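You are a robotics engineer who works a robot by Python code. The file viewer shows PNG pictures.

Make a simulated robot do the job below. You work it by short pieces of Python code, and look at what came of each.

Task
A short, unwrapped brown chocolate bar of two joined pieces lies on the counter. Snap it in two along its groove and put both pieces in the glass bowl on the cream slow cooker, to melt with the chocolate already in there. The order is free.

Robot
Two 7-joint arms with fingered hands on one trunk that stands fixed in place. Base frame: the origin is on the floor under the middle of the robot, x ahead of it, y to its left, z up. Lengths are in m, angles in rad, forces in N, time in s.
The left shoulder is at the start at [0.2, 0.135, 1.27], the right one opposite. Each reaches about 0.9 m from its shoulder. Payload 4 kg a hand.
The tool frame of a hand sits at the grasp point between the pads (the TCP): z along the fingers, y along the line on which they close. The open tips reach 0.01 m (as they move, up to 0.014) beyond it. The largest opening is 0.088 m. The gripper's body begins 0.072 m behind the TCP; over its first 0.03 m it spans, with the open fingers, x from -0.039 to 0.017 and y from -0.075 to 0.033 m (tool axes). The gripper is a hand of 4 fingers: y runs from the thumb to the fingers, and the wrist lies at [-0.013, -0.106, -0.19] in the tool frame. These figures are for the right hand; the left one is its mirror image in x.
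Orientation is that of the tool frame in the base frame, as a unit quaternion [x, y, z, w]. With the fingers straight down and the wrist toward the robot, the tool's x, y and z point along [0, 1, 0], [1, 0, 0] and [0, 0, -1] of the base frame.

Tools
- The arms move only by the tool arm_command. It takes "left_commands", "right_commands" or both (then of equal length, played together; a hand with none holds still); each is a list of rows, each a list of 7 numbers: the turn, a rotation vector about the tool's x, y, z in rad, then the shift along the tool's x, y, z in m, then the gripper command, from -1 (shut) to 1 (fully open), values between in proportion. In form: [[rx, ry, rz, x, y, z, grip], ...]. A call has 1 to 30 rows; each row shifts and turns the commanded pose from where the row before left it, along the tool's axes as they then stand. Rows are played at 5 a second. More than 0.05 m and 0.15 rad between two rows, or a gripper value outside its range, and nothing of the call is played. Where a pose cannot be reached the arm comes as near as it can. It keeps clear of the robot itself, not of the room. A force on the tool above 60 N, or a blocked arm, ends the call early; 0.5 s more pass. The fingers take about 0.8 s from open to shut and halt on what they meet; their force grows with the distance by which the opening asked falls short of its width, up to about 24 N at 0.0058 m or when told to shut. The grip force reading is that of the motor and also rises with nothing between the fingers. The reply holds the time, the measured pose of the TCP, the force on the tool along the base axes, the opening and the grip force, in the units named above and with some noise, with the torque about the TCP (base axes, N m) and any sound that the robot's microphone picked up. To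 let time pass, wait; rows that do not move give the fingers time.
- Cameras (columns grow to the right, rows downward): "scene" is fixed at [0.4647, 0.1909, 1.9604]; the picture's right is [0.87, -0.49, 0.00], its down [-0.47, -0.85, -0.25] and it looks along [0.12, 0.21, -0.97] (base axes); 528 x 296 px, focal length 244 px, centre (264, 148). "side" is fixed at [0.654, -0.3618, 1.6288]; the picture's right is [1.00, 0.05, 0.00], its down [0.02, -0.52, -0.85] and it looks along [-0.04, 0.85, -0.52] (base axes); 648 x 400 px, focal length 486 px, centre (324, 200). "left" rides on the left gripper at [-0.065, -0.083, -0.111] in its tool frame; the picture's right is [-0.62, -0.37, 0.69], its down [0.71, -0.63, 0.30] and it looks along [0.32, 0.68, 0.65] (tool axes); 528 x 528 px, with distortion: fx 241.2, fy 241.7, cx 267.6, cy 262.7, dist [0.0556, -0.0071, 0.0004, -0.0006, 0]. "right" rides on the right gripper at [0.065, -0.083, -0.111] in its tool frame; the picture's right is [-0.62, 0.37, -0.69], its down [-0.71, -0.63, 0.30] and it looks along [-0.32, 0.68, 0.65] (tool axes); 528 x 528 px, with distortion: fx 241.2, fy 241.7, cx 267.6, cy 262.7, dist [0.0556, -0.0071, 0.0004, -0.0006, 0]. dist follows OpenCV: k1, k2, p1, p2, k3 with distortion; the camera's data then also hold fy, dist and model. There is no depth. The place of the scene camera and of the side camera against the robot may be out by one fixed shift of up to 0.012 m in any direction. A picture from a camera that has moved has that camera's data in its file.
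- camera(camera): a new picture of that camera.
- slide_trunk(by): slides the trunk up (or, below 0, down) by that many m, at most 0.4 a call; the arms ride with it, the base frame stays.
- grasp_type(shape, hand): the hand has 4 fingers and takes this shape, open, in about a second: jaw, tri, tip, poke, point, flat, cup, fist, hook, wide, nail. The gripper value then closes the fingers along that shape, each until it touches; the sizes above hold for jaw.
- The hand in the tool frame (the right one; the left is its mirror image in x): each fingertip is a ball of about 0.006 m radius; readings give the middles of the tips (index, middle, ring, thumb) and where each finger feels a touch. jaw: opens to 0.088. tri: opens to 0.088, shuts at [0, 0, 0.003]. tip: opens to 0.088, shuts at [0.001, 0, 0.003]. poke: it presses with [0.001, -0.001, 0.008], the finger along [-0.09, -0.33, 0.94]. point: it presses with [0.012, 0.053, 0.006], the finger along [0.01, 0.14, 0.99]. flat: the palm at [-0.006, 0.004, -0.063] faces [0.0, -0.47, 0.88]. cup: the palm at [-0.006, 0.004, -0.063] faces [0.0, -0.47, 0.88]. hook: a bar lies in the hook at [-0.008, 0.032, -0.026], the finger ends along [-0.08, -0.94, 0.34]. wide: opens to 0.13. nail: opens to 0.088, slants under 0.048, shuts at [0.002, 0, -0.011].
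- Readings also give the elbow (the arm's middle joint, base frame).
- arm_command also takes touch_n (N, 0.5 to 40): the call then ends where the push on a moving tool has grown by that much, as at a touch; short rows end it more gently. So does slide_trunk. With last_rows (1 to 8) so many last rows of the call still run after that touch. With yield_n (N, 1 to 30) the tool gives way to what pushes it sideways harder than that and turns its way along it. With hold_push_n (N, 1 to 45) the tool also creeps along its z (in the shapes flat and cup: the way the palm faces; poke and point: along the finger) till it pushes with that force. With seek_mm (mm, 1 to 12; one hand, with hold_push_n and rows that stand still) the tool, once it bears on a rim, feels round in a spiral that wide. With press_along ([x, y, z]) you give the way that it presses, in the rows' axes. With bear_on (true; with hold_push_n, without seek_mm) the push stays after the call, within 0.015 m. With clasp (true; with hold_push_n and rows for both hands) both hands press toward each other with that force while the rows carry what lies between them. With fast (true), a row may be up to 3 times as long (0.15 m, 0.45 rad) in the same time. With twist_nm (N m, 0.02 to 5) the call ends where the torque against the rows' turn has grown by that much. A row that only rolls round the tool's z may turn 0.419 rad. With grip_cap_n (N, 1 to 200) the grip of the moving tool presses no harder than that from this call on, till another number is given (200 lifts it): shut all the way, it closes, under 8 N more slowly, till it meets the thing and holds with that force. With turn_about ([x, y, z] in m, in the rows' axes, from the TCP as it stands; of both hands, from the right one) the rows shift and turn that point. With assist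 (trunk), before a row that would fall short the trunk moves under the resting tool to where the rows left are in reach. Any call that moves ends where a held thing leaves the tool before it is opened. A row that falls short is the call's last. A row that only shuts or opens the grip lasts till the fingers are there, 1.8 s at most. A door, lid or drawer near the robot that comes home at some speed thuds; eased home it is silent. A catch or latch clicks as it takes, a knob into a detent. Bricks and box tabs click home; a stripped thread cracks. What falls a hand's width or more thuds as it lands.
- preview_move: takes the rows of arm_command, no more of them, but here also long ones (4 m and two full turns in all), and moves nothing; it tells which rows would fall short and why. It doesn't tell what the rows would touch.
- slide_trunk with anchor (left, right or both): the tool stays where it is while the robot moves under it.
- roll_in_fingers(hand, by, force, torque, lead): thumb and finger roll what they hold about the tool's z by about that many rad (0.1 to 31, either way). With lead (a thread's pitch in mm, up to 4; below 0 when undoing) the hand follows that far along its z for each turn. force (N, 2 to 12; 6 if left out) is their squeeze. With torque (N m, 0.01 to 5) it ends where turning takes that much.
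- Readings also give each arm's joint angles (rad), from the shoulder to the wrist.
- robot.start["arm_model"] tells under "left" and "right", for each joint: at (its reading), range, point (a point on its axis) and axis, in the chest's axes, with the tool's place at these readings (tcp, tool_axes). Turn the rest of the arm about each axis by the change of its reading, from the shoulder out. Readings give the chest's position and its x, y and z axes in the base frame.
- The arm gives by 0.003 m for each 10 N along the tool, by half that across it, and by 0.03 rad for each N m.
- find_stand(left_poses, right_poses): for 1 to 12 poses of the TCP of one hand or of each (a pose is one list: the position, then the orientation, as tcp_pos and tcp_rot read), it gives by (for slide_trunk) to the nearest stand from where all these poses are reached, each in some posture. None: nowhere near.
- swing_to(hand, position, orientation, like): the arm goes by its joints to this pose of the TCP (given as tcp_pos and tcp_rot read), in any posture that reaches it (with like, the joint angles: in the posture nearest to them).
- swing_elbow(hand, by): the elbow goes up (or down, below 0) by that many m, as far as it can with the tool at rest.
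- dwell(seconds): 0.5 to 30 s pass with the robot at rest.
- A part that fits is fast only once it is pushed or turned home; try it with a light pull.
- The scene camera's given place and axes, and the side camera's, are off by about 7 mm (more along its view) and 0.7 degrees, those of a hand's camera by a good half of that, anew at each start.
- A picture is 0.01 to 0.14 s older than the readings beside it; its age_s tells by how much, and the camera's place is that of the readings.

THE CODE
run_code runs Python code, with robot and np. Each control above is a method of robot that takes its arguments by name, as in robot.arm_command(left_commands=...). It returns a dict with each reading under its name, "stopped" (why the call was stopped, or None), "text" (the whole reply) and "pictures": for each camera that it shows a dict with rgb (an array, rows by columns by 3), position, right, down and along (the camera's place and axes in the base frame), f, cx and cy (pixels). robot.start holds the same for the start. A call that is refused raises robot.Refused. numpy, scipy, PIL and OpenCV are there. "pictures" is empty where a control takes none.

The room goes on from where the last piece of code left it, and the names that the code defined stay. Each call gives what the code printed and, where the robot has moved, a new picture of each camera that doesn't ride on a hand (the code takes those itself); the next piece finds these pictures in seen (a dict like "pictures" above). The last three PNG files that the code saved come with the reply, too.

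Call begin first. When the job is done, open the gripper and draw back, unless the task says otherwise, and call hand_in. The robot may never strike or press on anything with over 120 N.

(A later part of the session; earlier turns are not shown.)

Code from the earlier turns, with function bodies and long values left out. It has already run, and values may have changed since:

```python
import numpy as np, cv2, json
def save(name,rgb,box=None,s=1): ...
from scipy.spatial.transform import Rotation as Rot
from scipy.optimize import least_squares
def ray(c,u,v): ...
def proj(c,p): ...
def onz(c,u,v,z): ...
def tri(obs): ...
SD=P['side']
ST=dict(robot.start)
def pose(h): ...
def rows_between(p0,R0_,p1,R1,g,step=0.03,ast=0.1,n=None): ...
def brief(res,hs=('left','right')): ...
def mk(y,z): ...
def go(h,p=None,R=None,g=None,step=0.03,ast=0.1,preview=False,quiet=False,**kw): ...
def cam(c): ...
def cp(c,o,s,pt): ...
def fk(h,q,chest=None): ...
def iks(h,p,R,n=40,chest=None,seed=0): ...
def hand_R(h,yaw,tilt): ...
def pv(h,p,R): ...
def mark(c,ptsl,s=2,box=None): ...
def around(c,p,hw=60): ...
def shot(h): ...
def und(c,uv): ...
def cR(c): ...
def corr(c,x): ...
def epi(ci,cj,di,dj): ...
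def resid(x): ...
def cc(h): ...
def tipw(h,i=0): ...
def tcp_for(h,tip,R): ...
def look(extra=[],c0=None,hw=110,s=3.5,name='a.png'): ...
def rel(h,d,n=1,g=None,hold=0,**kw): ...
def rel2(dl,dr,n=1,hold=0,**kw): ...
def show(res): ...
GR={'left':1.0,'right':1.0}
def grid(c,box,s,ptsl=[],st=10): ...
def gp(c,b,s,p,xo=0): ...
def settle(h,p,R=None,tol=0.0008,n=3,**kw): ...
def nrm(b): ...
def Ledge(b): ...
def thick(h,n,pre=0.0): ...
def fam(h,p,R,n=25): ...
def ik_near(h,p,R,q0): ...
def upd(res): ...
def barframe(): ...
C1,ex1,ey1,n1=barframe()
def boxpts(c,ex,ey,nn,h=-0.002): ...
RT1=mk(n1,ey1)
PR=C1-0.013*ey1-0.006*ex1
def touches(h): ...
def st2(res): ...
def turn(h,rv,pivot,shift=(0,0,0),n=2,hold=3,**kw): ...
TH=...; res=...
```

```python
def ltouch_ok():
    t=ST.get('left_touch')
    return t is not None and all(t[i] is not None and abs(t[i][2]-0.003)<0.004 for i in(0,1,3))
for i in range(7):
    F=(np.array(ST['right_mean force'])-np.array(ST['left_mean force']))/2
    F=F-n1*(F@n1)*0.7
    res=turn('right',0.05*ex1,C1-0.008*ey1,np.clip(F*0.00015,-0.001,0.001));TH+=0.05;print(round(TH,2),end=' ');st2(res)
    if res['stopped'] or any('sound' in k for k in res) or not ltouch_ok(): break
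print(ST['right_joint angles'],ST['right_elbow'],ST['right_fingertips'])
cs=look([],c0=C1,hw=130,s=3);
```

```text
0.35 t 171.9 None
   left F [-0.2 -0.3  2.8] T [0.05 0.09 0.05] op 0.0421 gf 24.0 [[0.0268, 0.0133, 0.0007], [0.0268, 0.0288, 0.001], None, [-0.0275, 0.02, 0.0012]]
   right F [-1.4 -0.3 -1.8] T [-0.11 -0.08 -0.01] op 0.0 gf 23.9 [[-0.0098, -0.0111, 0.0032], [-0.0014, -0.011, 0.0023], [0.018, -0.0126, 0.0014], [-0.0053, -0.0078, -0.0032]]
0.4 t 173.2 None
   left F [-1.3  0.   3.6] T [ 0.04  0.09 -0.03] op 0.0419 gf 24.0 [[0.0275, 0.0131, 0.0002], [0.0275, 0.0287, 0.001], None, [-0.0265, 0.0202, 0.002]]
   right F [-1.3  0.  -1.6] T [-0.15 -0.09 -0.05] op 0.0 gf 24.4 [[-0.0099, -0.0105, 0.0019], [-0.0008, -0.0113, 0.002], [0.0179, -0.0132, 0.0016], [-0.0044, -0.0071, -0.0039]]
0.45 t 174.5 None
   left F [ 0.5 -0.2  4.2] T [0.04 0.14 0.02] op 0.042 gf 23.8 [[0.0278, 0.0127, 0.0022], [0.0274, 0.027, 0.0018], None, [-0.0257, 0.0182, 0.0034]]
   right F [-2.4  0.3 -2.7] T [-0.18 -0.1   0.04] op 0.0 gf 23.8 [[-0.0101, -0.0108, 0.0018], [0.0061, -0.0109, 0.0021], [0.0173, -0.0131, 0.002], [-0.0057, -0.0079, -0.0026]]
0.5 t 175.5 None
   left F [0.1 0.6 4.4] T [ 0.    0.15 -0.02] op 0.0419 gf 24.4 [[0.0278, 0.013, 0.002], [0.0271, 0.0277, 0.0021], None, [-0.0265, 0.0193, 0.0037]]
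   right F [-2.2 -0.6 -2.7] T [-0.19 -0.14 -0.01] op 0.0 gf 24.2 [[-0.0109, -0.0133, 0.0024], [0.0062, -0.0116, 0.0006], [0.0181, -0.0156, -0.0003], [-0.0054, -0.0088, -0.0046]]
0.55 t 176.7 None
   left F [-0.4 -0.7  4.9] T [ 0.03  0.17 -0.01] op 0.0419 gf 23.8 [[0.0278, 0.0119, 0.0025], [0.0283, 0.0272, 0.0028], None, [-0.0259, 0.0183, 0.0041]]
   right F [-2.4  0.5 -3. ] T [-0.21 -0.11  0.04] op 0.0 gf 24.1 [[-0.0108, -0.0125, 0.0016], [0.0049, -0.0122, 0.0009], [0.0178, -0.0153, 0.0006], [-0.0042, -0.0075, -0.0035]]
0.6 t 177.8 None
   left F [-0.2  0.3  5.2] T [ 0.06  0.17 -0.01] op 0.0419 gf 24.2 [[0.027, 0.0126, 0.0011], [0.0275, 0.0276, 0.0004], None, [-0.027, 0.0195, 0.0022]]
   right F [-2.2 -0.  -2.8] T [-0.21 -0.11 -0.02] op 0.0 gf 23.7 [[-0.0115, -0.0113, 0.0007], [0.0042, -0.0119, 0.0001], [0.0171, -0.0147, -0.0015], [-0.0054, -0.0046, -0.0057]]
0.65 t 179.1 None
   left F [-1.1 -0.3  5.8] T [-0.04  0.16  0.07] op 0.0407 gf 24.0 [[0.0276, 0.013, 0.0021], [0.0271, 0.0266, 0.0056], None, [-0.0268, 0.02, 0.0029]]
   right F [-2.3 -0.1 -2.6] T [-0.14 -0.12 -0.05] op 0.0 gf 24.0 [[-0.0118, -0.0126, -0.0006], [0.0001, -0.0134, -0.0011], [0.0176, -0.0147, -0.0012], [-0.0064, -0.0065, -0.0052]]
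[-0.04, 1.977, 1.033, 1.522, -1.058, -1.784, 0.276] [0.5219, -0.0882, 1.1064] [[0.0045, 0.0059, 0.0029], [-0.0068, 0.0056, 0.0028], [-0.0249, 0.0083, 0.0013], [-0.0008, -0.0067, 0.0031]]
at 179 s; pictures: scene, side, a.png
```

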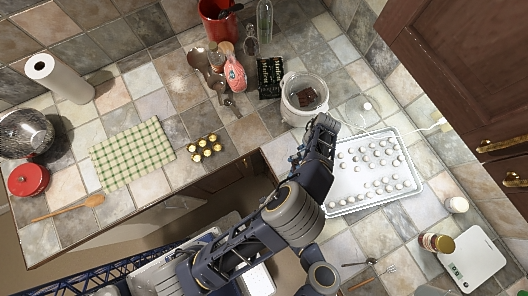

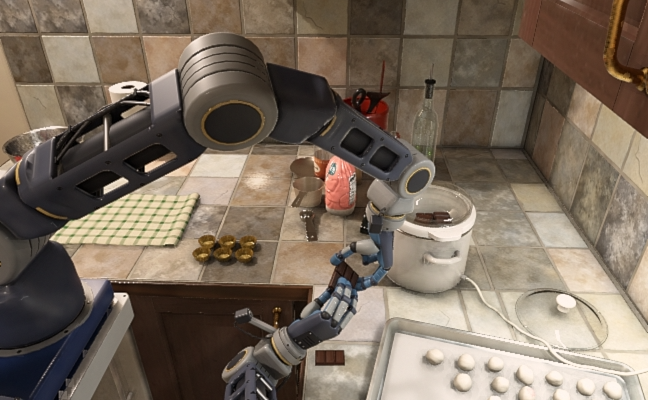

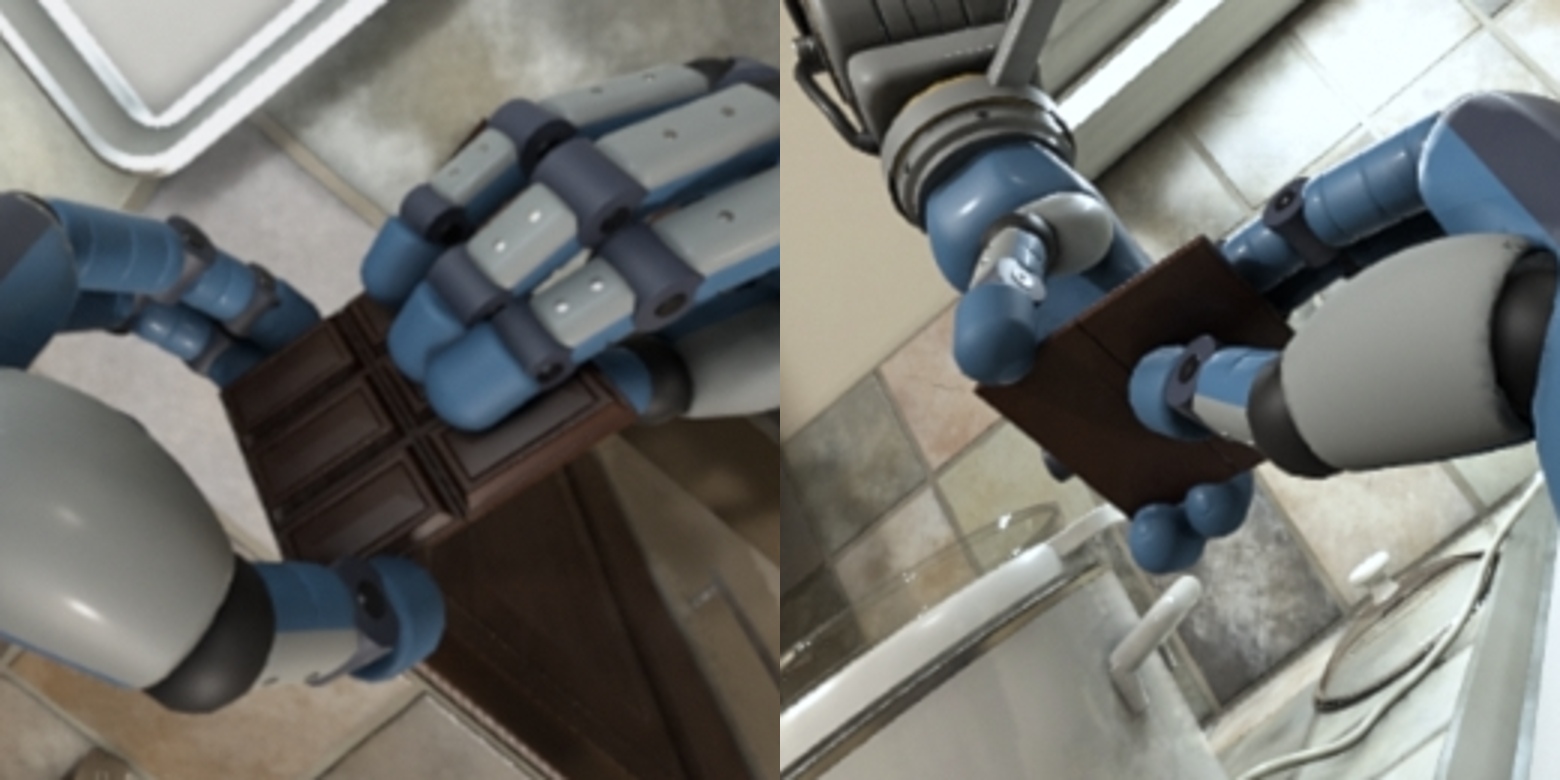

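```python
for i in range(4):
    F=np.array(ST['left_mean force'])*-1
    res=turn('right',-0.04*ex1,C1-0.008*ey1,np.clip(F*0.0001,-0.001,0.001));TH-=0.04;print(round(TH,2),end=' ');st2(res)
res=rel('left',[0,0,0],1,g=-1,hold=2,grip_cap_n=6);st2(res)
res=rel('left',[0,0,0],1,g=0.3,hold=2);st2(res)
res=rel('left',[0,0,0],1,g=0.65,hold=2);st2(res)
cs=look([],c0=C1,hw=130,s=3);
```

```text
0.61 t 180.4 None
   left F [-0.5 -1.   4.9] T [-0.06  0.19  0.03] op 0.0407 gf 23.8 [[0.0266, 0.0115, 0.0008], [0.0273, 0.0256, 0.0046], None, [-0.0267, 0.0188, 0.0022]]
   right F [-2.1  1.4 -2.7] T [-0.11 -0.18 -0.04] op 0.0 gf 24.3 [[-0.0106, -0.0118, -0.0006], [0.0064, -0.0127, 0.0005], [0.0199, -0.0142, -0.001], [-0.0046, -0.0068, -0.0047]]
0.57 t 181.5 None
   left F [-0.5 -0.3  4. ] T [-0.04  0.14  0.03] op 0.0412 gf 23.8 [[0.027, 0.0133, 0.0014], [0.0282, 0.0274, 0.0049], None, [-0.0256, 0.0199, 0.0021]]
   right F [-2.   0.8 -2.6] T [-0.1  -0.11 -0.03] op 0.0 gf 23.6 [[-0.0095, -0.0111, -0.0014], [0.006, -0.0125, -0.0002], [0.0194, -0.0142, -0.0021], [-0.0034, -0.0064, -0.0051]]
0.53 t 182.6 None
   left F [0.3 0.4 4.3] T [-0.04  0.18  0.06] op 0.0412 gf 23.8 [[0.027, 0.0138, 0.0011], [0.0272, 0.0284, 0.0041], None, [-0.0258, 0.0199, 0.0017]]
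   right F [-2.3 -0.3 -2.6] T [-0.06 -0.12 -0.02] op 0.0 gf 24.1 [[-0.0105, -0.0105, -0.0015], [0.006, -0.0108, -0.0014], [0.0178, -0.0124, -0.0021], [-0.0053, -0.0061, -0.0066]]
0.49 t 183.9 None
   left F [-0.7  0.2  3.2] T [-0.02  0.17  0.08] op 0.0412 gf 23.8 [[0.0276, 0.0141, 0.0003], [0.0276, 0.028, 0.0049], None, [-0.0271, 0.0205, 0.0019]]
   right F [-1.7 -0.3 -1.6] T [-0.07 -0.07 -0.05] op 0.0 gf 23.6 [[-0.0112, -0.0093, -0.0021], [0.0041, -0.0097, -0.0024], [0.0178, -0.012, -0.0023], [-0.0057, -0.0057, -0.0068]]
t 185.7 None
   left F [0.2 0.8 1.3] T [ 0.05 -0.02  0.05] op 0.0417 gf 5.9 [[0.0261, 0.0119, 0.0025], [0.0273, 0.0252, 0.0076], None, [-0.0264, 0.0192, 0.0173]]
   right F [-1.  -0.7 -0.6] T [ 0.02 -0.02 -0.04] op 0.0 gf 23.7 [[-0.0124, -0.0106, -0.0008], [0.0017, -0.0101, -0.0028], [0.0159, -0.0117, -0.0073], [-0.0071, -0.0074, -0.0062]]
t 187.1 None
   left F [ 0.7  0.7 -0.4] T [ 0.    0.02 -0.01] op 0.0568 gf 0.1 [None, None, None, None]
   right F [-0.5 -0.7  0.3] T [0.01 0.01 0.03] op 0.0 gf 23.8 [[-0.0122, -0.0098, -0.0003], [0.0014, -0.0092, -0.003], [0.0159, -0.0113, -0.0076], [-0.0064, -0.0067, -0.0061]]
t 188.1 None
   left F [-0.   0.1 -0.1] T [ 0.01  0.02 -0.02] op 0.0727 gf 0.1 [None, None, None, None]
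   right F [-0.1  0.1 -0.1] T [ 0.01 -0.    0.  ] op 0.0 gf 24.4 [[-0.0112, -0.0101, -0.0007], [0.0028, -0.0087, -0.0027], [0.0169, -0.0101, -0.0048], [-0.0058, -0.0065, -0.0064]]
at 188 s; pictures: scene, side, a.png
```

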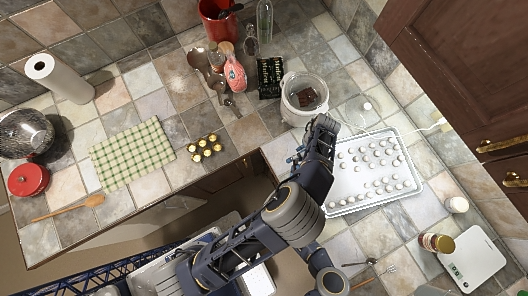

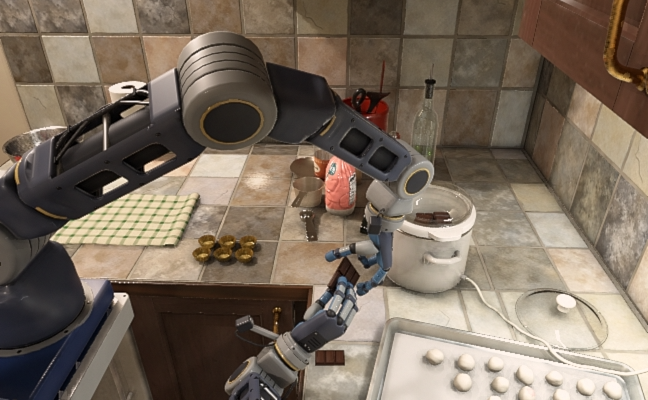

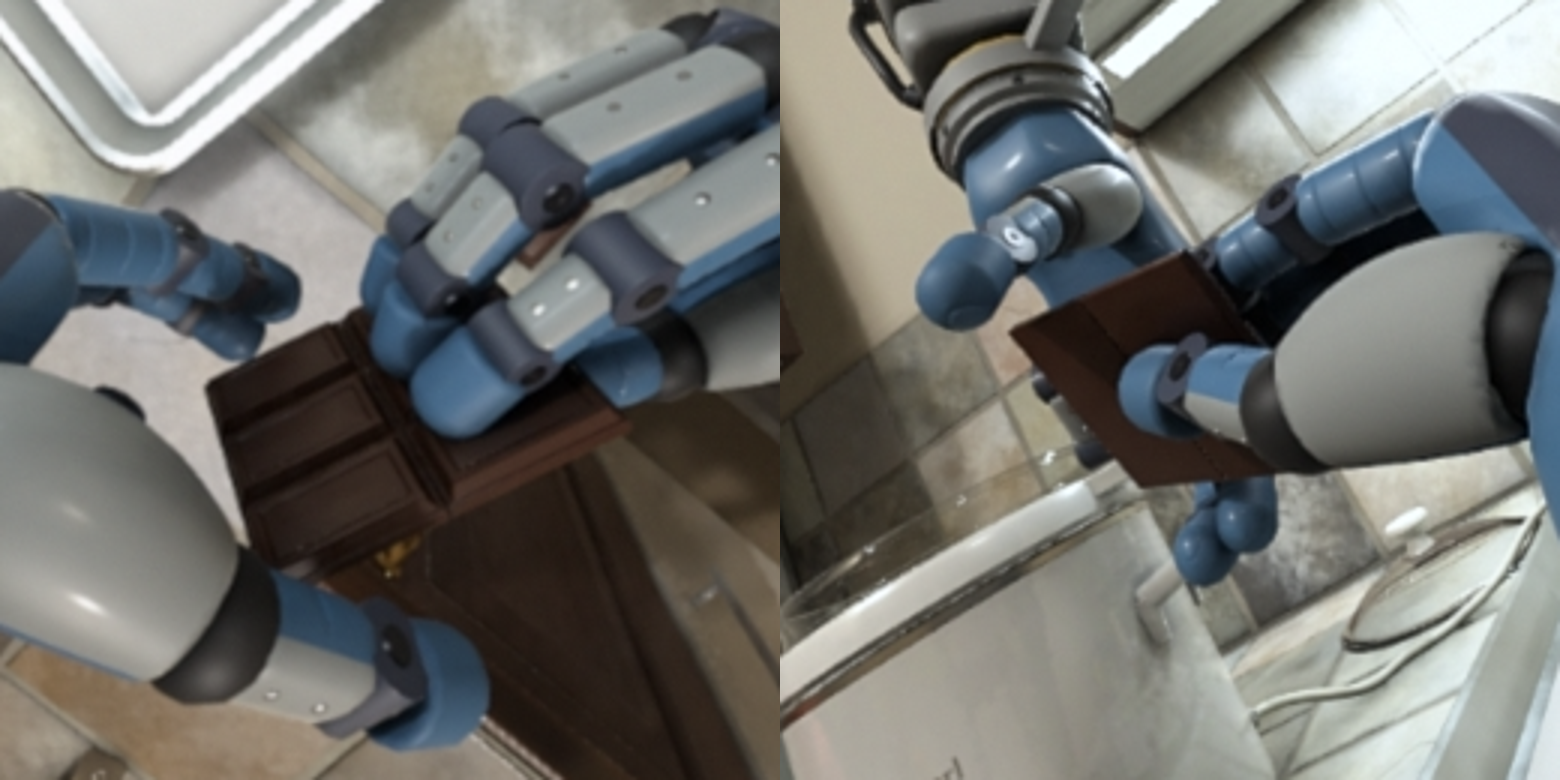

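```python
res=rel('left',0.035*n1+0.008*ey1,6,touch_n=3);print(res['stopped'])
res=rel('left',0.01*n1+0.06*ey1+np.array([-0.05,0,0.03]),5);print(res['stopped'])
RTv=thick('right',nrm(1.571),0.15);RLv=thick('left',nrm(1.571),0.15)
pv('right',[0.675,0.265,1.02],RTv)
pv('left',[0.64,0.38,1.10],hand_R('left',0.9,0.5))
pv('left',[0.66,0.37,1.04],RLv)
print(ST['left_tcp_pos'],ST['left_joint angles'],ST['right_tcp_pos'],ST['right_fingertips'],ST['right_touch'])
```

```text
None
None
right 6 every row is in reach
right fingertips at the last pose, as now bent (base frame): [[0.682, 0.266, 1.026], [0.681, 0.266, 1.011], [0.679, 0.264, 0.997], [0.669, 0.268, 1.02]]
left 13 every row is in reach
left fingertips at the last pose, as now bent (base frame): [[0.659, 0.345, 1.118], [0.67, 0.353, 1.118], [0.639, 0.415, 1.138], [0.617, 0.408, 1.078]]
left 15 every row is in reach
left fingertips at the last pose, as now bent (base frame): [[0.702, 0.373, 1.047], [0.703, 0.373, 1.033], [0.647, 0.415, 1.019], [0.618, 0.361, 1.04]]
[0.6408, 0.3657, 1.128] [0.115, 0.899, -0.552, 1.353, 0.314, 1.215, -0.677] [0.6454, 0.2674, 1.0697] [[0.0055, 0.0063, 0.0029], [-0.0087, 0.0049, 0.0034], [-0.023, 0.0036, -0.0007], [-0.0007, -0.0069, 0.0035]] [[0.006, 0.0031, 0.0028], [-0.0088, 0.0017, 0.003], [-0.0224, 0.0004, 0.0005], [0.0, -0.0037, 0.0034]]
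at 191 s; pictures: scene, side
```

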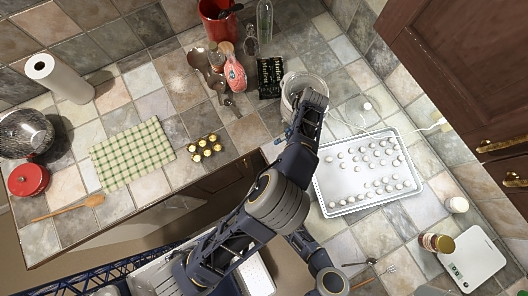

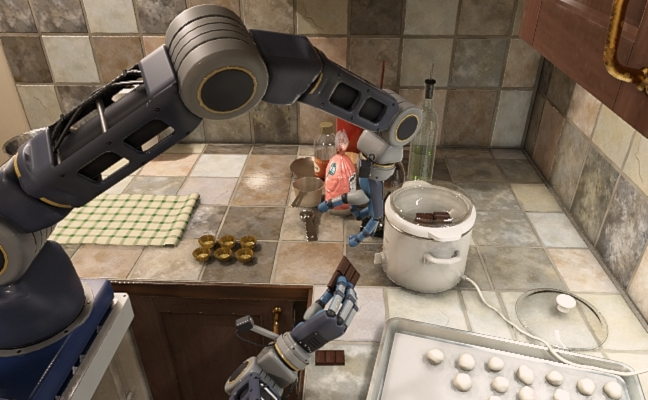

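```python
print('cups',onz(SD,252,243,0.93),onz(SD,250,258,0.93),onz(SD,200,258,0.93),'knob',onz(SD,376,258,0.96))
go('right',[0.675,0.245,1.04],RTv,step=0.015,ast=0.07);print(ST['right_joint angles'],ST['right_elbow'],ST.get('right_touch'))
go('left',[0.61,0.38,1.13],hand_R('left',0.6,0.3),step=0.015,ast=0.08)
res=upd(robot.grasp_type(shape='jaw',hand='left'));GR['left']=1.0
go('left',[0.63,0.37,1.10],RLv,g=-0.2,step=0.015,ast=0.08);print(ST['left_joint angles'],ST['left_elbow'])
go('left',[0.665,0.335,1.05],RLv,step=0.015,ast=0.08);print(ST['left_joint angles'],ST['left_elbow'],fk('left',ST['left_joint angles'])[2][5])
p,R=pose('right');Cb=p+R.apply([-0.006,0,0.011])
cs=[cc('left'),cc('right')];bs=[around(c,Cb,90) for c in cs];print(bs)
save('a.png',np.hstack([grid(c,b,5,[],20) for c,b in zip(cs,bs)]))
```

```text
cups [0.4388 0.568  0.93  ] [0.4441 0.5106 0.93  ] [0.3292 0.5054 0.93  ] knob [0.7301 0.4857 0.96  ]
t=194.2 stopped=None
  right p=[0.6759, 0.2449, 1.0416] q=[0.533, 0.463, 0.536, -0.462] F=[0.2, -0.3, 0.0] T=[0.04, 0.01, 0.0] open=0.0 gf=23.7
[0.234, 1.649, 0.915, 1.868, -0.677, -1.091, 0.682] [0.5553, -0.1892, 1.2171] [[0.0055, 0.0031, 0.0029], [-0.0088, 0.0026, 0.0023], [-0.0223, 0.0006, -0.0002], [-0.0008, -0.0041, 0.0035]]
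t=198.0 stopped=None
  left p=[0.6112, 0.3818, 1.133] q=[0.875, 0.461, 0.069, 0.132] F=[0.2, -0.2, 0.7] T=[-0.02, 0.0, 0.0] open=0.0727 gf=0.1
t=203.5 stopped=None
  left p=[0.6299, 0.3698, 1.0983] q=[0.463, 0.534, -0.461, 0.537] F=[0.3, -0.5, -0.8] T=[0.0, -0.02, 0.01] open=0.0343 gf=0.3
[1.056, 1.199, 0.162, 1.569, 1.328, 1.513, -1.173] [0.3755, 0.4371, 1.367]
t=204.9 stopped=None
  left p=[0.6667, 0.3351, 1.0494] q=[0.461, 0.537, -0.46, 0.537] F=[0.0, 0.5, -0.3] T=[0.0, 0.04, -0.03] open=0.0343 gf=0.0
[0.972, 1.319, 0.182, 1.499, 1.391, 1.449, -1.223] [0.4051, 0.4289, 1.3261] [0.5314 0.5068 1.0399]
[(239, 252, 419, 432), (164, 225, 344, 405)]
at 205 s; pictures: scene, side, a.png
```

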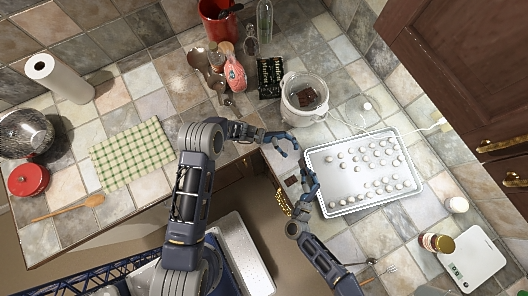

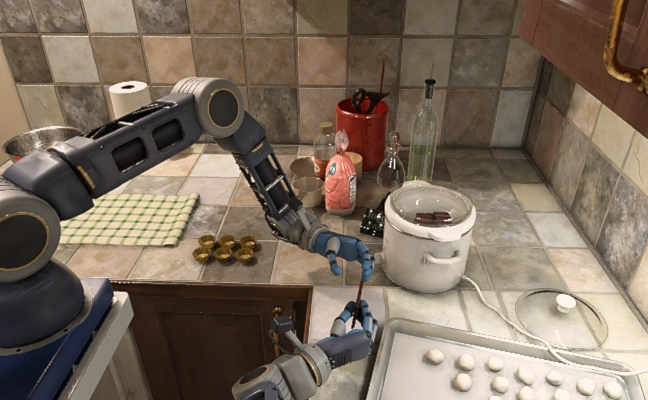

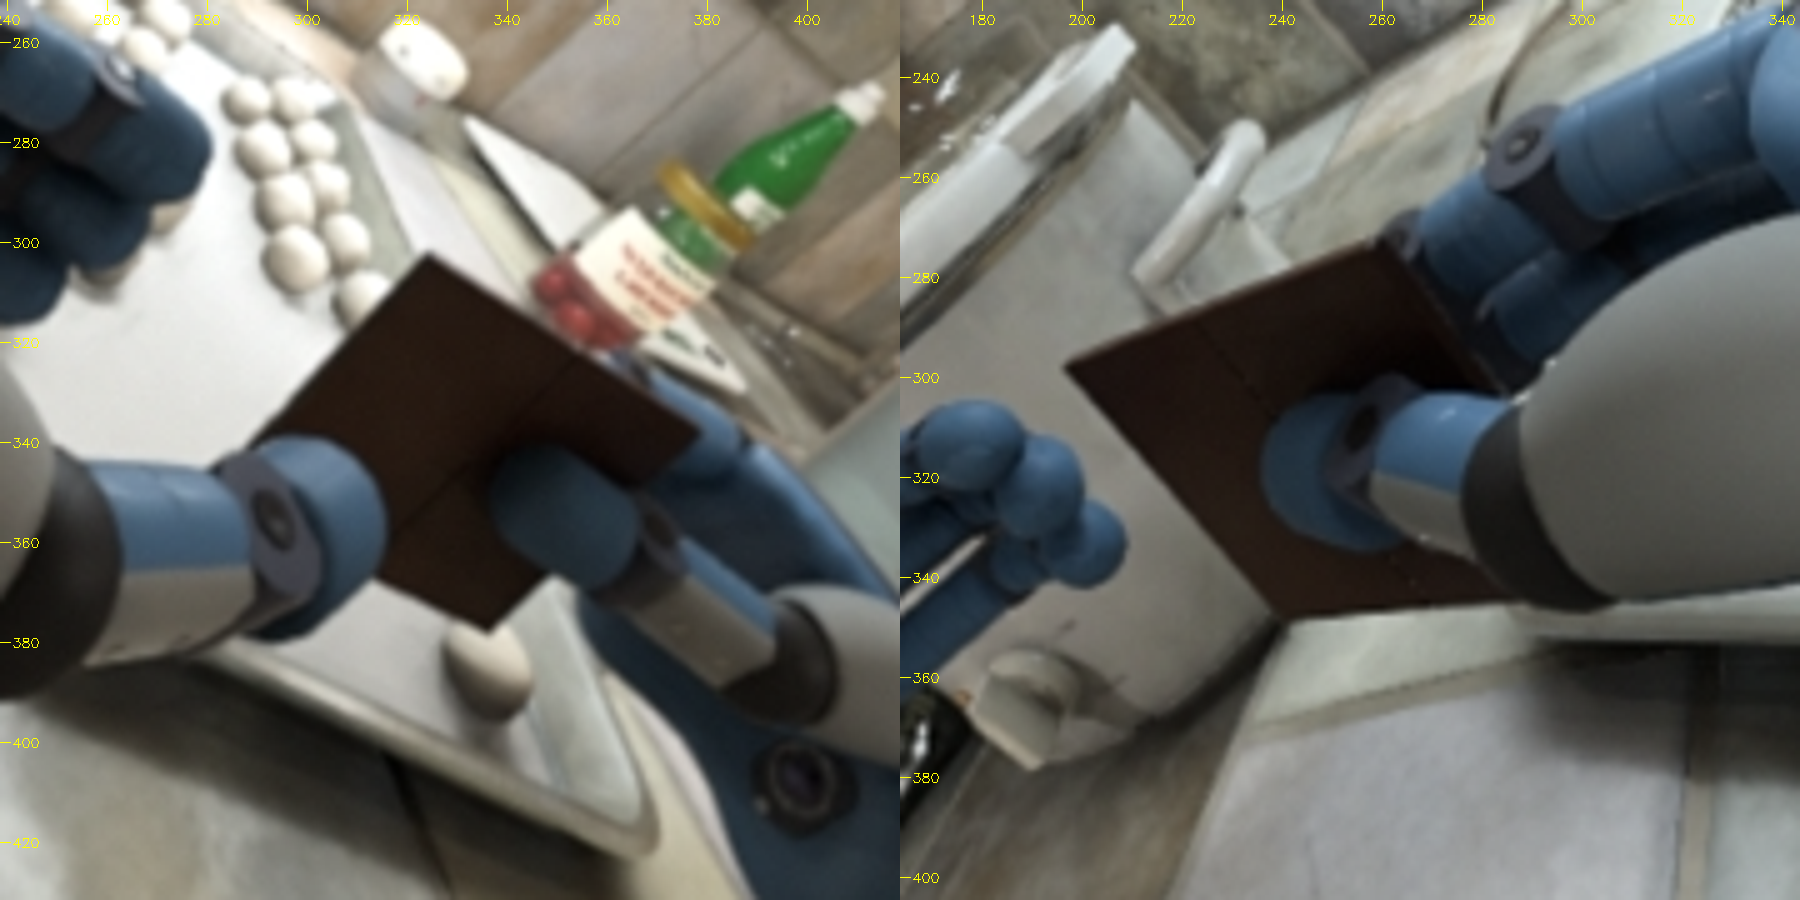

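```python
W2,L2=0.027,0.0335
def fitrect(obs,C,Rb):
    def f(x):
        Rr=Rot.from_rotvec(x[3:])*Rb
        return np.concatenate([proj(o[0],x[:3]+Rr.apply(m))-np.array(o[1:]) for m,o in obs])
    s=least_squares(f,np.r_[C,0,0,0]);print('res',s.fun.round(1))
    return s.x[:3],(Rot.from_rotvec(s.x[3:])*Rb)
Rb0=Rot.from_matrix(np.column_stack([[0,0,-1],[0,1,0],[1,0,0]]))
h_=-0.003
obs=[([-W2,L2,h_],gp(cs[0],bs[0],5,(430,254))),([-W2,-L2,h_],gp(cs[0],bs[0],5,(703,433))),([W2,-L2,h_],gp(cs[0],bs[0],5,(489,634))),([-W2,0,h_],gp(cs[0],bs[0],5,(583,353))),
([-W2,L2,h_],gp(cs[1],bs[1],5,(1065,368),900)),([W2,L2,h_],gp(cs[1],bs[1],5,(1283,622),900)),([-W2,-L2,h_],gp(cs[1],bs[1],5,(1376,248),900)),([-W2,0,h_],gp(cs[1],bs[1],5,(1198,318),900)),([W2,0,h_],gp(cs[1],bs[1],5,(1438,607),900))]
C1,Rb=fitrect(obs,Cb,Rb0);ex1,ey1,n1=Rb.as_matrix().T;print(C1,ex1,ey1,n1)
print(touches('right'))
p,R=pose('right');print('bar in right tool',R.inv().apply(C1-p),(R.inv()*Rb).as_matrix())
```

```text
res [ 1.8 -0.5  0.7 -0.9 -0.9 -0.5 -0.4 -1.5  0.1 -0.1  1.3  0.5 -0.3  0.9
 -0.   0.   0.5  1.3]
[0.6773 0.2584 1.037 ] [-0.0906  0.0352 -0.9953] [0.1678 0.9856 0.0196] [ 0.9816 -0.1652 -0.0953]
[[-0.0118, -0.0098, 0.0016], [0.0027, -0.0108, 0.003], [0.0168, -0.0128, 0.0031], [-0.0043, -0.0101, -0.0034]]
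bar in right tool [-0.0044 -0.0006  0.0133] [[-0.9949  0.0192 -0.0992]
 [-0.0988  0.0225  0.9949]
 [ 0.0214  0.9996 -0.0205]]
at 205 s; pictures: none, as the robot has not moved
```

```python
p,R=pose('right');BinR=(R.inv().apply(C1-p),R.inv()*Rb)
res=turn('right',[0,0,0.168],C1,n=4,hold=1)
def bar_from_right():
    p,R=pose('right');Rb=R*BinR[1];return (p+R.apply(BinR[0]),*Rb.as_matrix().T)
C1,ex1,ey1,n1=bar_from_right();print(C1,ex1,ey1,n1)
RL1=mk(n1,-ey1);PL1=C1+0.0145*ey1-0.0045*ex1
go('left',PL1+0.04*ey1,RL1,g=-0.3,step=0.01,ast=0.05);print(settle('left',PL1+0.04*ey1,RL1))
res=rel('left',-0.04*ey1,10,touch_n=2.5);print(res['stopped'],res.get('left_touch'))
print(settle('left',PL1,RL1,touch_n=3))
for g in(-0.6,-0.78):
    res=rel('left',[0,0,0],1,g=g,hold=2,grip_cap_n=8);st2(res)
res=rel('left',[0,0,0],1,g=-1,hold=3,grip_cap_n=8);st2(res)
cs=look([],c0=C1,hw=130,s=3);
```

```text
[0.6765 0.2574 1.0345] [-0.0972  0.0214 -0.995 ] [0.0025 0.9998 0.0213] [ 0.9953 -0.0004 -0.0972]
t=207.3 stopped=None
  left p=[0.6761, 0.3126, 1.0409] q=[0.481, 0.53, -0.519, 0.467] F=[-0.3, -1.0, -0.2] T=[0.01, 0.02, 0.0] open=0.032 gf=0.1
[ 0.0006  0.0014 -0.0005]
None None
[-0.0018  0.0012  0.    ]
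t 215.2 None
   left F [-0.2  0.2  0.1] T [-0.01  0.    0.06] op 0.0195 gf 0.0 [None, None, None, None]
   right F [0.1 0.2 0.1] T [-0.02  0.02  0.01] op 0.0 gf 24.0 [[-0.0111, -0.0106, 0.0024], [0.0028, -0.011, 0.0016], [0.0168, -0.0134, 0.0009], [-0.005, -0.0107, -0.0038]]
t 216.8 None
   left F [-0.   0.  -0.1] T [ 0.01 -0.    0.02] op 0.0086 gf 0.1 [None, None, None, None]
   right F [-0.   0.  -0.2] T [-0.01 -0.01  0.01] op 0.0 gf 24.0 [[-0.0108, -0.0094, 0.0028], [0.0022, -0.0103, 0.002], [0.0162, -0.0124, 0.0011], [-0.0045, -0.0098, -0.0036]]
t 218.2 None
   left F [-0.2  0.2  0.8] T [-0.04 -0.04  0.04] op 0.0008 gf 8.0 [[-0.0095, 0.0115, 0.0017], [0.0048, 0.0114, 0.0002], [0.0184, 0.0148, -0.0014], [-0.0044, 0.0124, -0.0058]]
   right F [-0.2 -0.  -0.7] T [-0.02  0.04 -0.  ] op 0.0 gf 24.0 [[-0.0117, -0.0096, 0.0032], [0.0037, -0.0099, 0.0019], [0.0156, -0.0138, 0.0002], [-0.0046, -0.0104, -0.0038]]
at 218 s; pictures: scene, side, a.png
```

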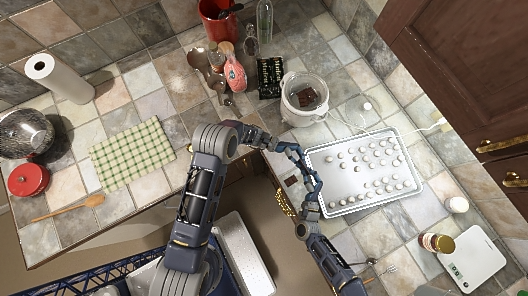

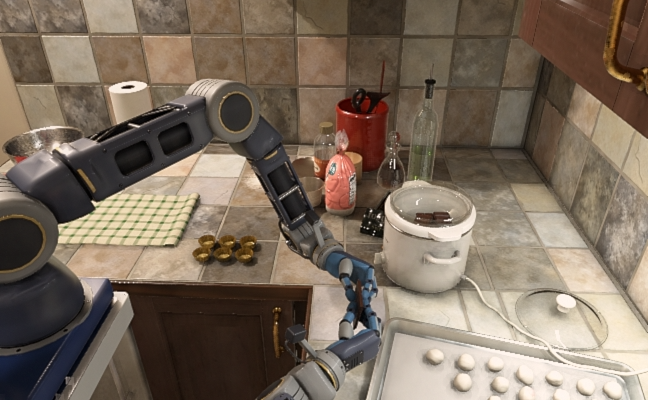

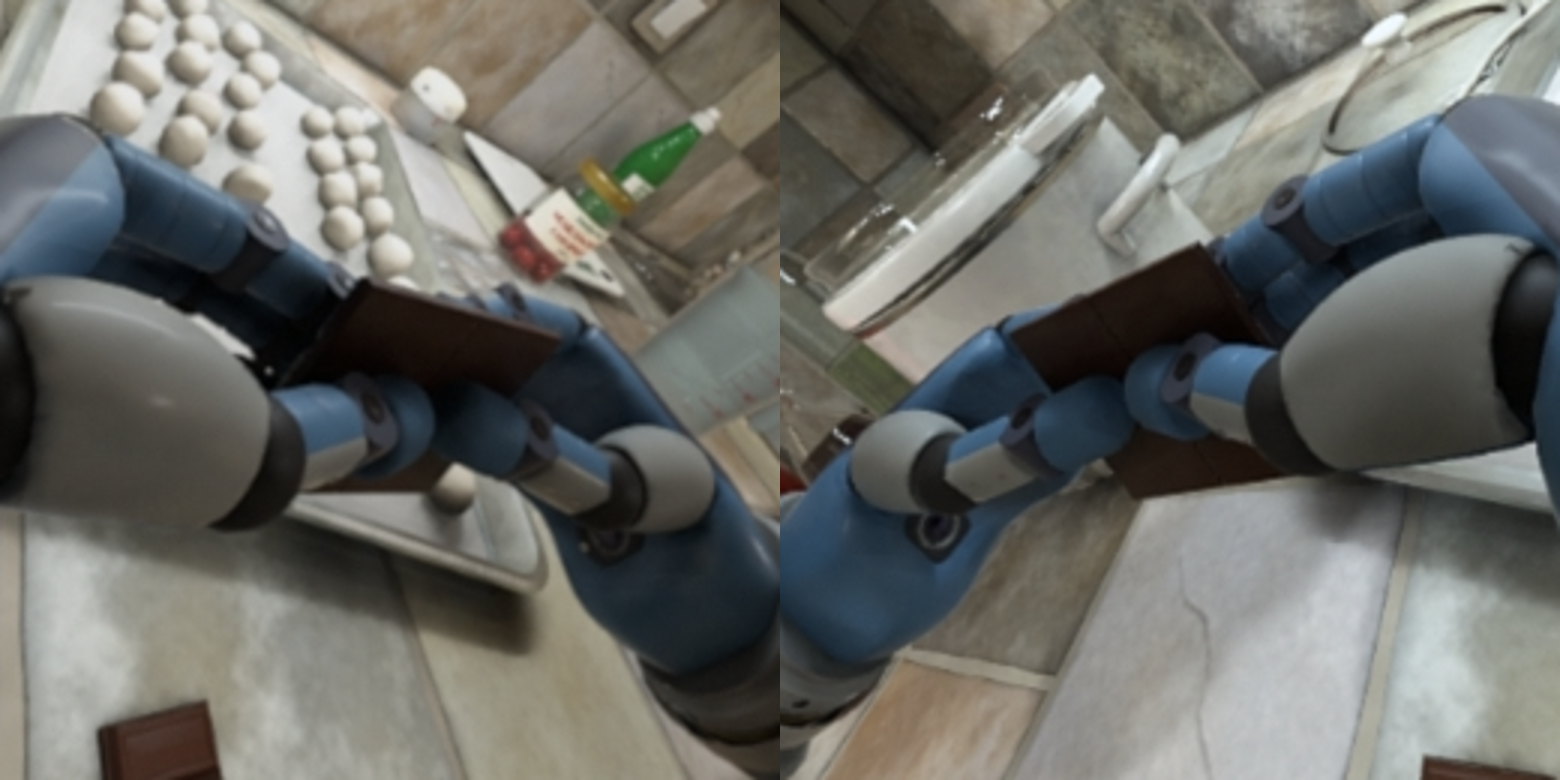

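```python
res=rel2([0,0,0],[0,0,0],1,3,grip_cap_n=200);st2(res)
def turn2(a,n=2,hold=3,shift=np.zeros(3),**kw):
    out={}
    for h,s in(('left',-1),('right',1)):
        p,R=pose(h);piv=p+R.apply([0,0,0.003]);Rw=Rot.from_rotvec(s*a*ex1)
        p1=piv+Rw.apply(p-piv)+s*shift
        out[h+'_commands']=rows_between(p,R,p1,Rw*R,GR[h],n=n)+[[0,0,0,0,0,0,float(GR[h])]]*hold
    return upd(robot.arm_command(**out,**kw))
def Mg():
    o=[]
    for h,s in(('left',1),('right',-1)):
        F=np.array(ST.get(h+'_mean force',ST[h+'_force']));T=np.array(ST[h+'_ft_torque'])+np.cross(pose(h)[0]-C1,F)
        o.append(s*T@ex1)
    return np.array(o)
TH=0;best=0
def bend(n,a=0.04,mmax=0.7):
    global TH,best
    for i in range(n):
        F=(np.array(ST['right_mean force'])-np.array(ST['left_mean force']))/2
        res=turn2(a,shift=np.clip(F*0.0001,-0.0007,0.0007));TH+=a;m=Mg().mean();print('TH',round(TH,2),'M',Mg().round(2),end=' ');st2(res)
        if res['stopped'] or any('sound' in k for k in res) or m<best-0.1 or m>mmax: print(res['text']);break
        best=max(best,m)
bend(11)
cs=look([],c0=C1,hw=130,s=3);
```

```text
t 219.1 None
   left F [ 0.  -0.4  0.7] T [-0.03 -0.07  0.01] op 0.0008 gf 23.9 [[-0.0091, 0.0115, 0.0025], [0.0039, 0.0124, -0.0001], [0.0184, 0.0144, -0.0015], [-0.0045, 0.0132, -0.0042]]
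   right F [-0.   0.5 -1. ] T [-0.01  0.06  0.05] op 0.0 gf 24.4 [[-0.0116, -0.0103, 0.0028], [0.0018, -0.0104, 0.003], [0.0163, -0.014, 0.0002], [-0.0056, -0.0095, -0.0033]]
TH 0.04 M [0.02 0.02] t 220.6 None
   left F [-0.1 -0.6  0.5] T [ 0.01 -0.01 -0.04] op 0.0002 gf 23.9 [[-0.0084, 0.0122, 0.0035], [0.0038, 0.0117, 0.0033], [0.0196, 0.0155, 0.0006], [-0.0041, 0.0143, -0.003]]
   right F [ 0.1  0.6 -0.1] T [-0.02  0.05  0.03] op 0.0 gf 24.0 [[-0.0109, -0.0102, 0.0037], [0.0043, -0.0091, 0.002], [0.0162, -0.0139, -0.0008], [-0.004, -0.0102, -0.0029]]
TH 0.08 M [0.06 0.01] t 221.8 None
   left F [ 0.2 -0.6  0.5] T [ 0.05 -0.09 -0.02] op 0.0002 gf 23.6 [[-0.01, 0.0116, 0.0054], [0.0039, 0.0124, 0.0036], [0.0187, 0.0152, 0.0021], [-0.005, 0.0133, -0.0013]]
   right F [-0.7  0.7 -0.7] T [-0.02  0.09  0.02] op 0.0 gf 24.1 [[-0.0131, -0.0095, 0.005], [-0.0003, -0.0107, 0.0026], [0.0137, -0.0139, 0.0011], [-0.0073, -0.0095, -0.0022]]
TH 0.12 M [0.02 0.07] t 222.9 None
   left F [ 0.   0.2 -0.6] T [ 0.03 -0.06  0.02] op 0.0002 gf 23.5 [[-0.0093, 0.0136, 0.0057], [0.0047, 0.012, 0.003], [0.019, 0.0154, 0.0015], [-0.0042, 0.0131, -0.0018]]
   right F [-0.  -0.4  0.5] T [-0.07  0.07 -0.02] op 0.0 gf 24.3 [[-0.0121, -0.0103, 0.0047], [0.0031, -0.0105, 0.0029], [0.0149, -0.0139, 0.0015], [-0.006, -0.0102, -0.0017]]
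TH 0.16 M [0.01 0.05] t 224.0 None
   left F [ 0.2  0.3 -0.1] T [ 0.02 -0.06  0.03] op 0.0002 gf 23.3 [[-0.0089, 0.0133, 0.0057], [0.0044, 0.0126, 0.0037], [0.0191, 0.0151, 0.0009], [-0.0041, 0.0129, -0.0018]]
   right F [-0.1 -0.  -0.5] T [-0.05  0.05  0.02] op 0.0 gf 24.0 [[-0.0124, -0.0104, 0.0057], [0.0026, -0.01, 0.0038], [0.0158, -0.0136, 0.0021], [-0.0045, -0.0096, -0.0013]]
TH 0.2 M [0.03 0.02] t 225.1 None
   left F [-0.6  0.4 -0.5] T [ 0.04 -0.11  0.02] op 0.0002 gf 24.3 [[-0.0084, 0.0139, 0.0042], [0.0049, 0.0131, 0.0033], [0.0179, 0.0157, 0.0012], [-0.0033, 0.0123, -0.0017]]
   right F [ 0.1 -0.5  0.5] T [-0.01  0.07  0.01] op 0.0 gf 23.7 [[-0.0122, -0.0095, 0.0035], [0.0022, -0.01, 0.0031], [0.0152, -0.0135, -0.0005], [-0.0046, -0.0091, -0.0029]]
TH 0.24 M [0.09 0.08] t 226.3 None
   left F [-0.   0.1 -0.3] T [ 0.1  -0.04  0.02] op 0.0002 gf 24.2 [[-0.0082, 0.013, 0.0039], [0.0034, 0.0137, 0.0021], [0.0182, 0.0174, 0.0008], [-0.0038, 0.0121, -0.0026]]
   right F [-0.5  0.1  0.4] T [-0.08  0.06  0.  ] op 0.0 gf 24.1 [[-0.0127, -0.0103, 0.0043], [0.0026, -0.0108, 0.0026], [0.0158, -0.0132, 0.001], [-0.0057, -0.0086, -0.0026]]
TH 0.28 M [0.12 0.11] t 227.4 None
   left F [-0.1 -1.7 -0.8] T [ 0.13 -0.09  0.01] op 0.0002 gf 23.8 [[-0.0094, 0.0138, 0.0049], [0.0032, 0.0143, 0.0023], [0.0192, 0.0167, 0.0004], [-0.0039, 0.0114, -0.0024]]
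   right F [-0.   1.6  0.7] T [-0.11  0.1  -0.03] op 0.0 gf 24.5 [[-0.0128, -0.0106, 0.0049], [0.0036, -0.0103, 0.0031], [0.015, -0.014, 0.0007], [-0.0053, -0.0089, -0.0034]]
TH 0.32 M [0.15 0.15] t 228.5 None
   left F [-0.2 -0.8  0.8] T [ 0.14 -0.05  0.  ] op 0.0002 gf 24.5 [[-0.0089, 0.0142, 0.0051], [0.0041, 0.0145, 0.0039], [0.0198, 0.0162, 0.0013], [-0.0044, 0.0119, -0.0013]]
   right F [ 0.2  0.9 -1. ] T [-0.17  0.06 -0.04] op 0.0 gf 23.9 [[-0.0119, -0.0121, 0.0061], [0.0017, -0.0129, 0.004], [0.0158, -0.0142, 0.0021], [-0.0048, -0.0085, -0.0017]]
TH 0.36 M [0.22 0.21] t 229.7 None
   left F [-0.1 -0.2  0.8] T [ 0.2  -0.07  0.05] op 0.0002 gf 23.8 [[-0.01, 0.0139, 0.0033], [0.0033, 0.0145, 0.002], [0.0182, 0.0168, 0.0003], [-0.0049, 0.0111, -0.0041]]
   right F [-0.1 -0.1 -0.7] T [-0.22  0.08  0.01] op 0.0 gf 24.0 [[-0.0135, -0.0121, 0.0059], [0.0037, -0.0127, 0.0033], [0.015, -0.0142, 0.0009], [-0.0053, -0.0079, -0.0024]]
TH 0.4 M [0.3  0.26] t 230.8 None
   left F [-0.1 -0.3  1.3] T [ 0.28 -0.06  0.02] op 0.0002 gf 24.4 [[-0.0091, 0.0145, 0.0022], [0.0026, 0.0137, 0.0014], [0.0167, 0.0177, 0.001], [-0.0052, 0.011, -0.0037]]
   right F [-0.4  0.3 -1. ] T [-0.27  0.09  0.02] op 0.0 gf 24.5 [[-0.0122, -0.0121, 0.0047], [0.0025, -0.0121, 0.0033], [0.015, -0.0139, 0.0007], [-0.0049, -0.0084, -0.0016]]
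TH 0.44 M [0.38 0.38] t 231.9 None
   left F [-0.  -0.1 -0.4] T [ 0.39 -0.1  -0.01] op 0.0002 gf 23.9 [[-0.0084, 0.0148, 0.0043], [0.0054, 0.0151, 0.0033], [0.0183, 0.018, 0.0028], [-0.0024, 0.012, -0.0014]]
   right F [-0.2  0.1  0.2] T [-0.38  0.05  0.04] op 0.0 gf 24.3 [[-0.0115, -0.011, 0.0045], [0.0058, -0.0106, 0.0038], [0.0183, -0.0131, 0.0033], [-0.0027, -0.0064, -0.0016]]
at 232 s; pictures: scene, side, a.png
```

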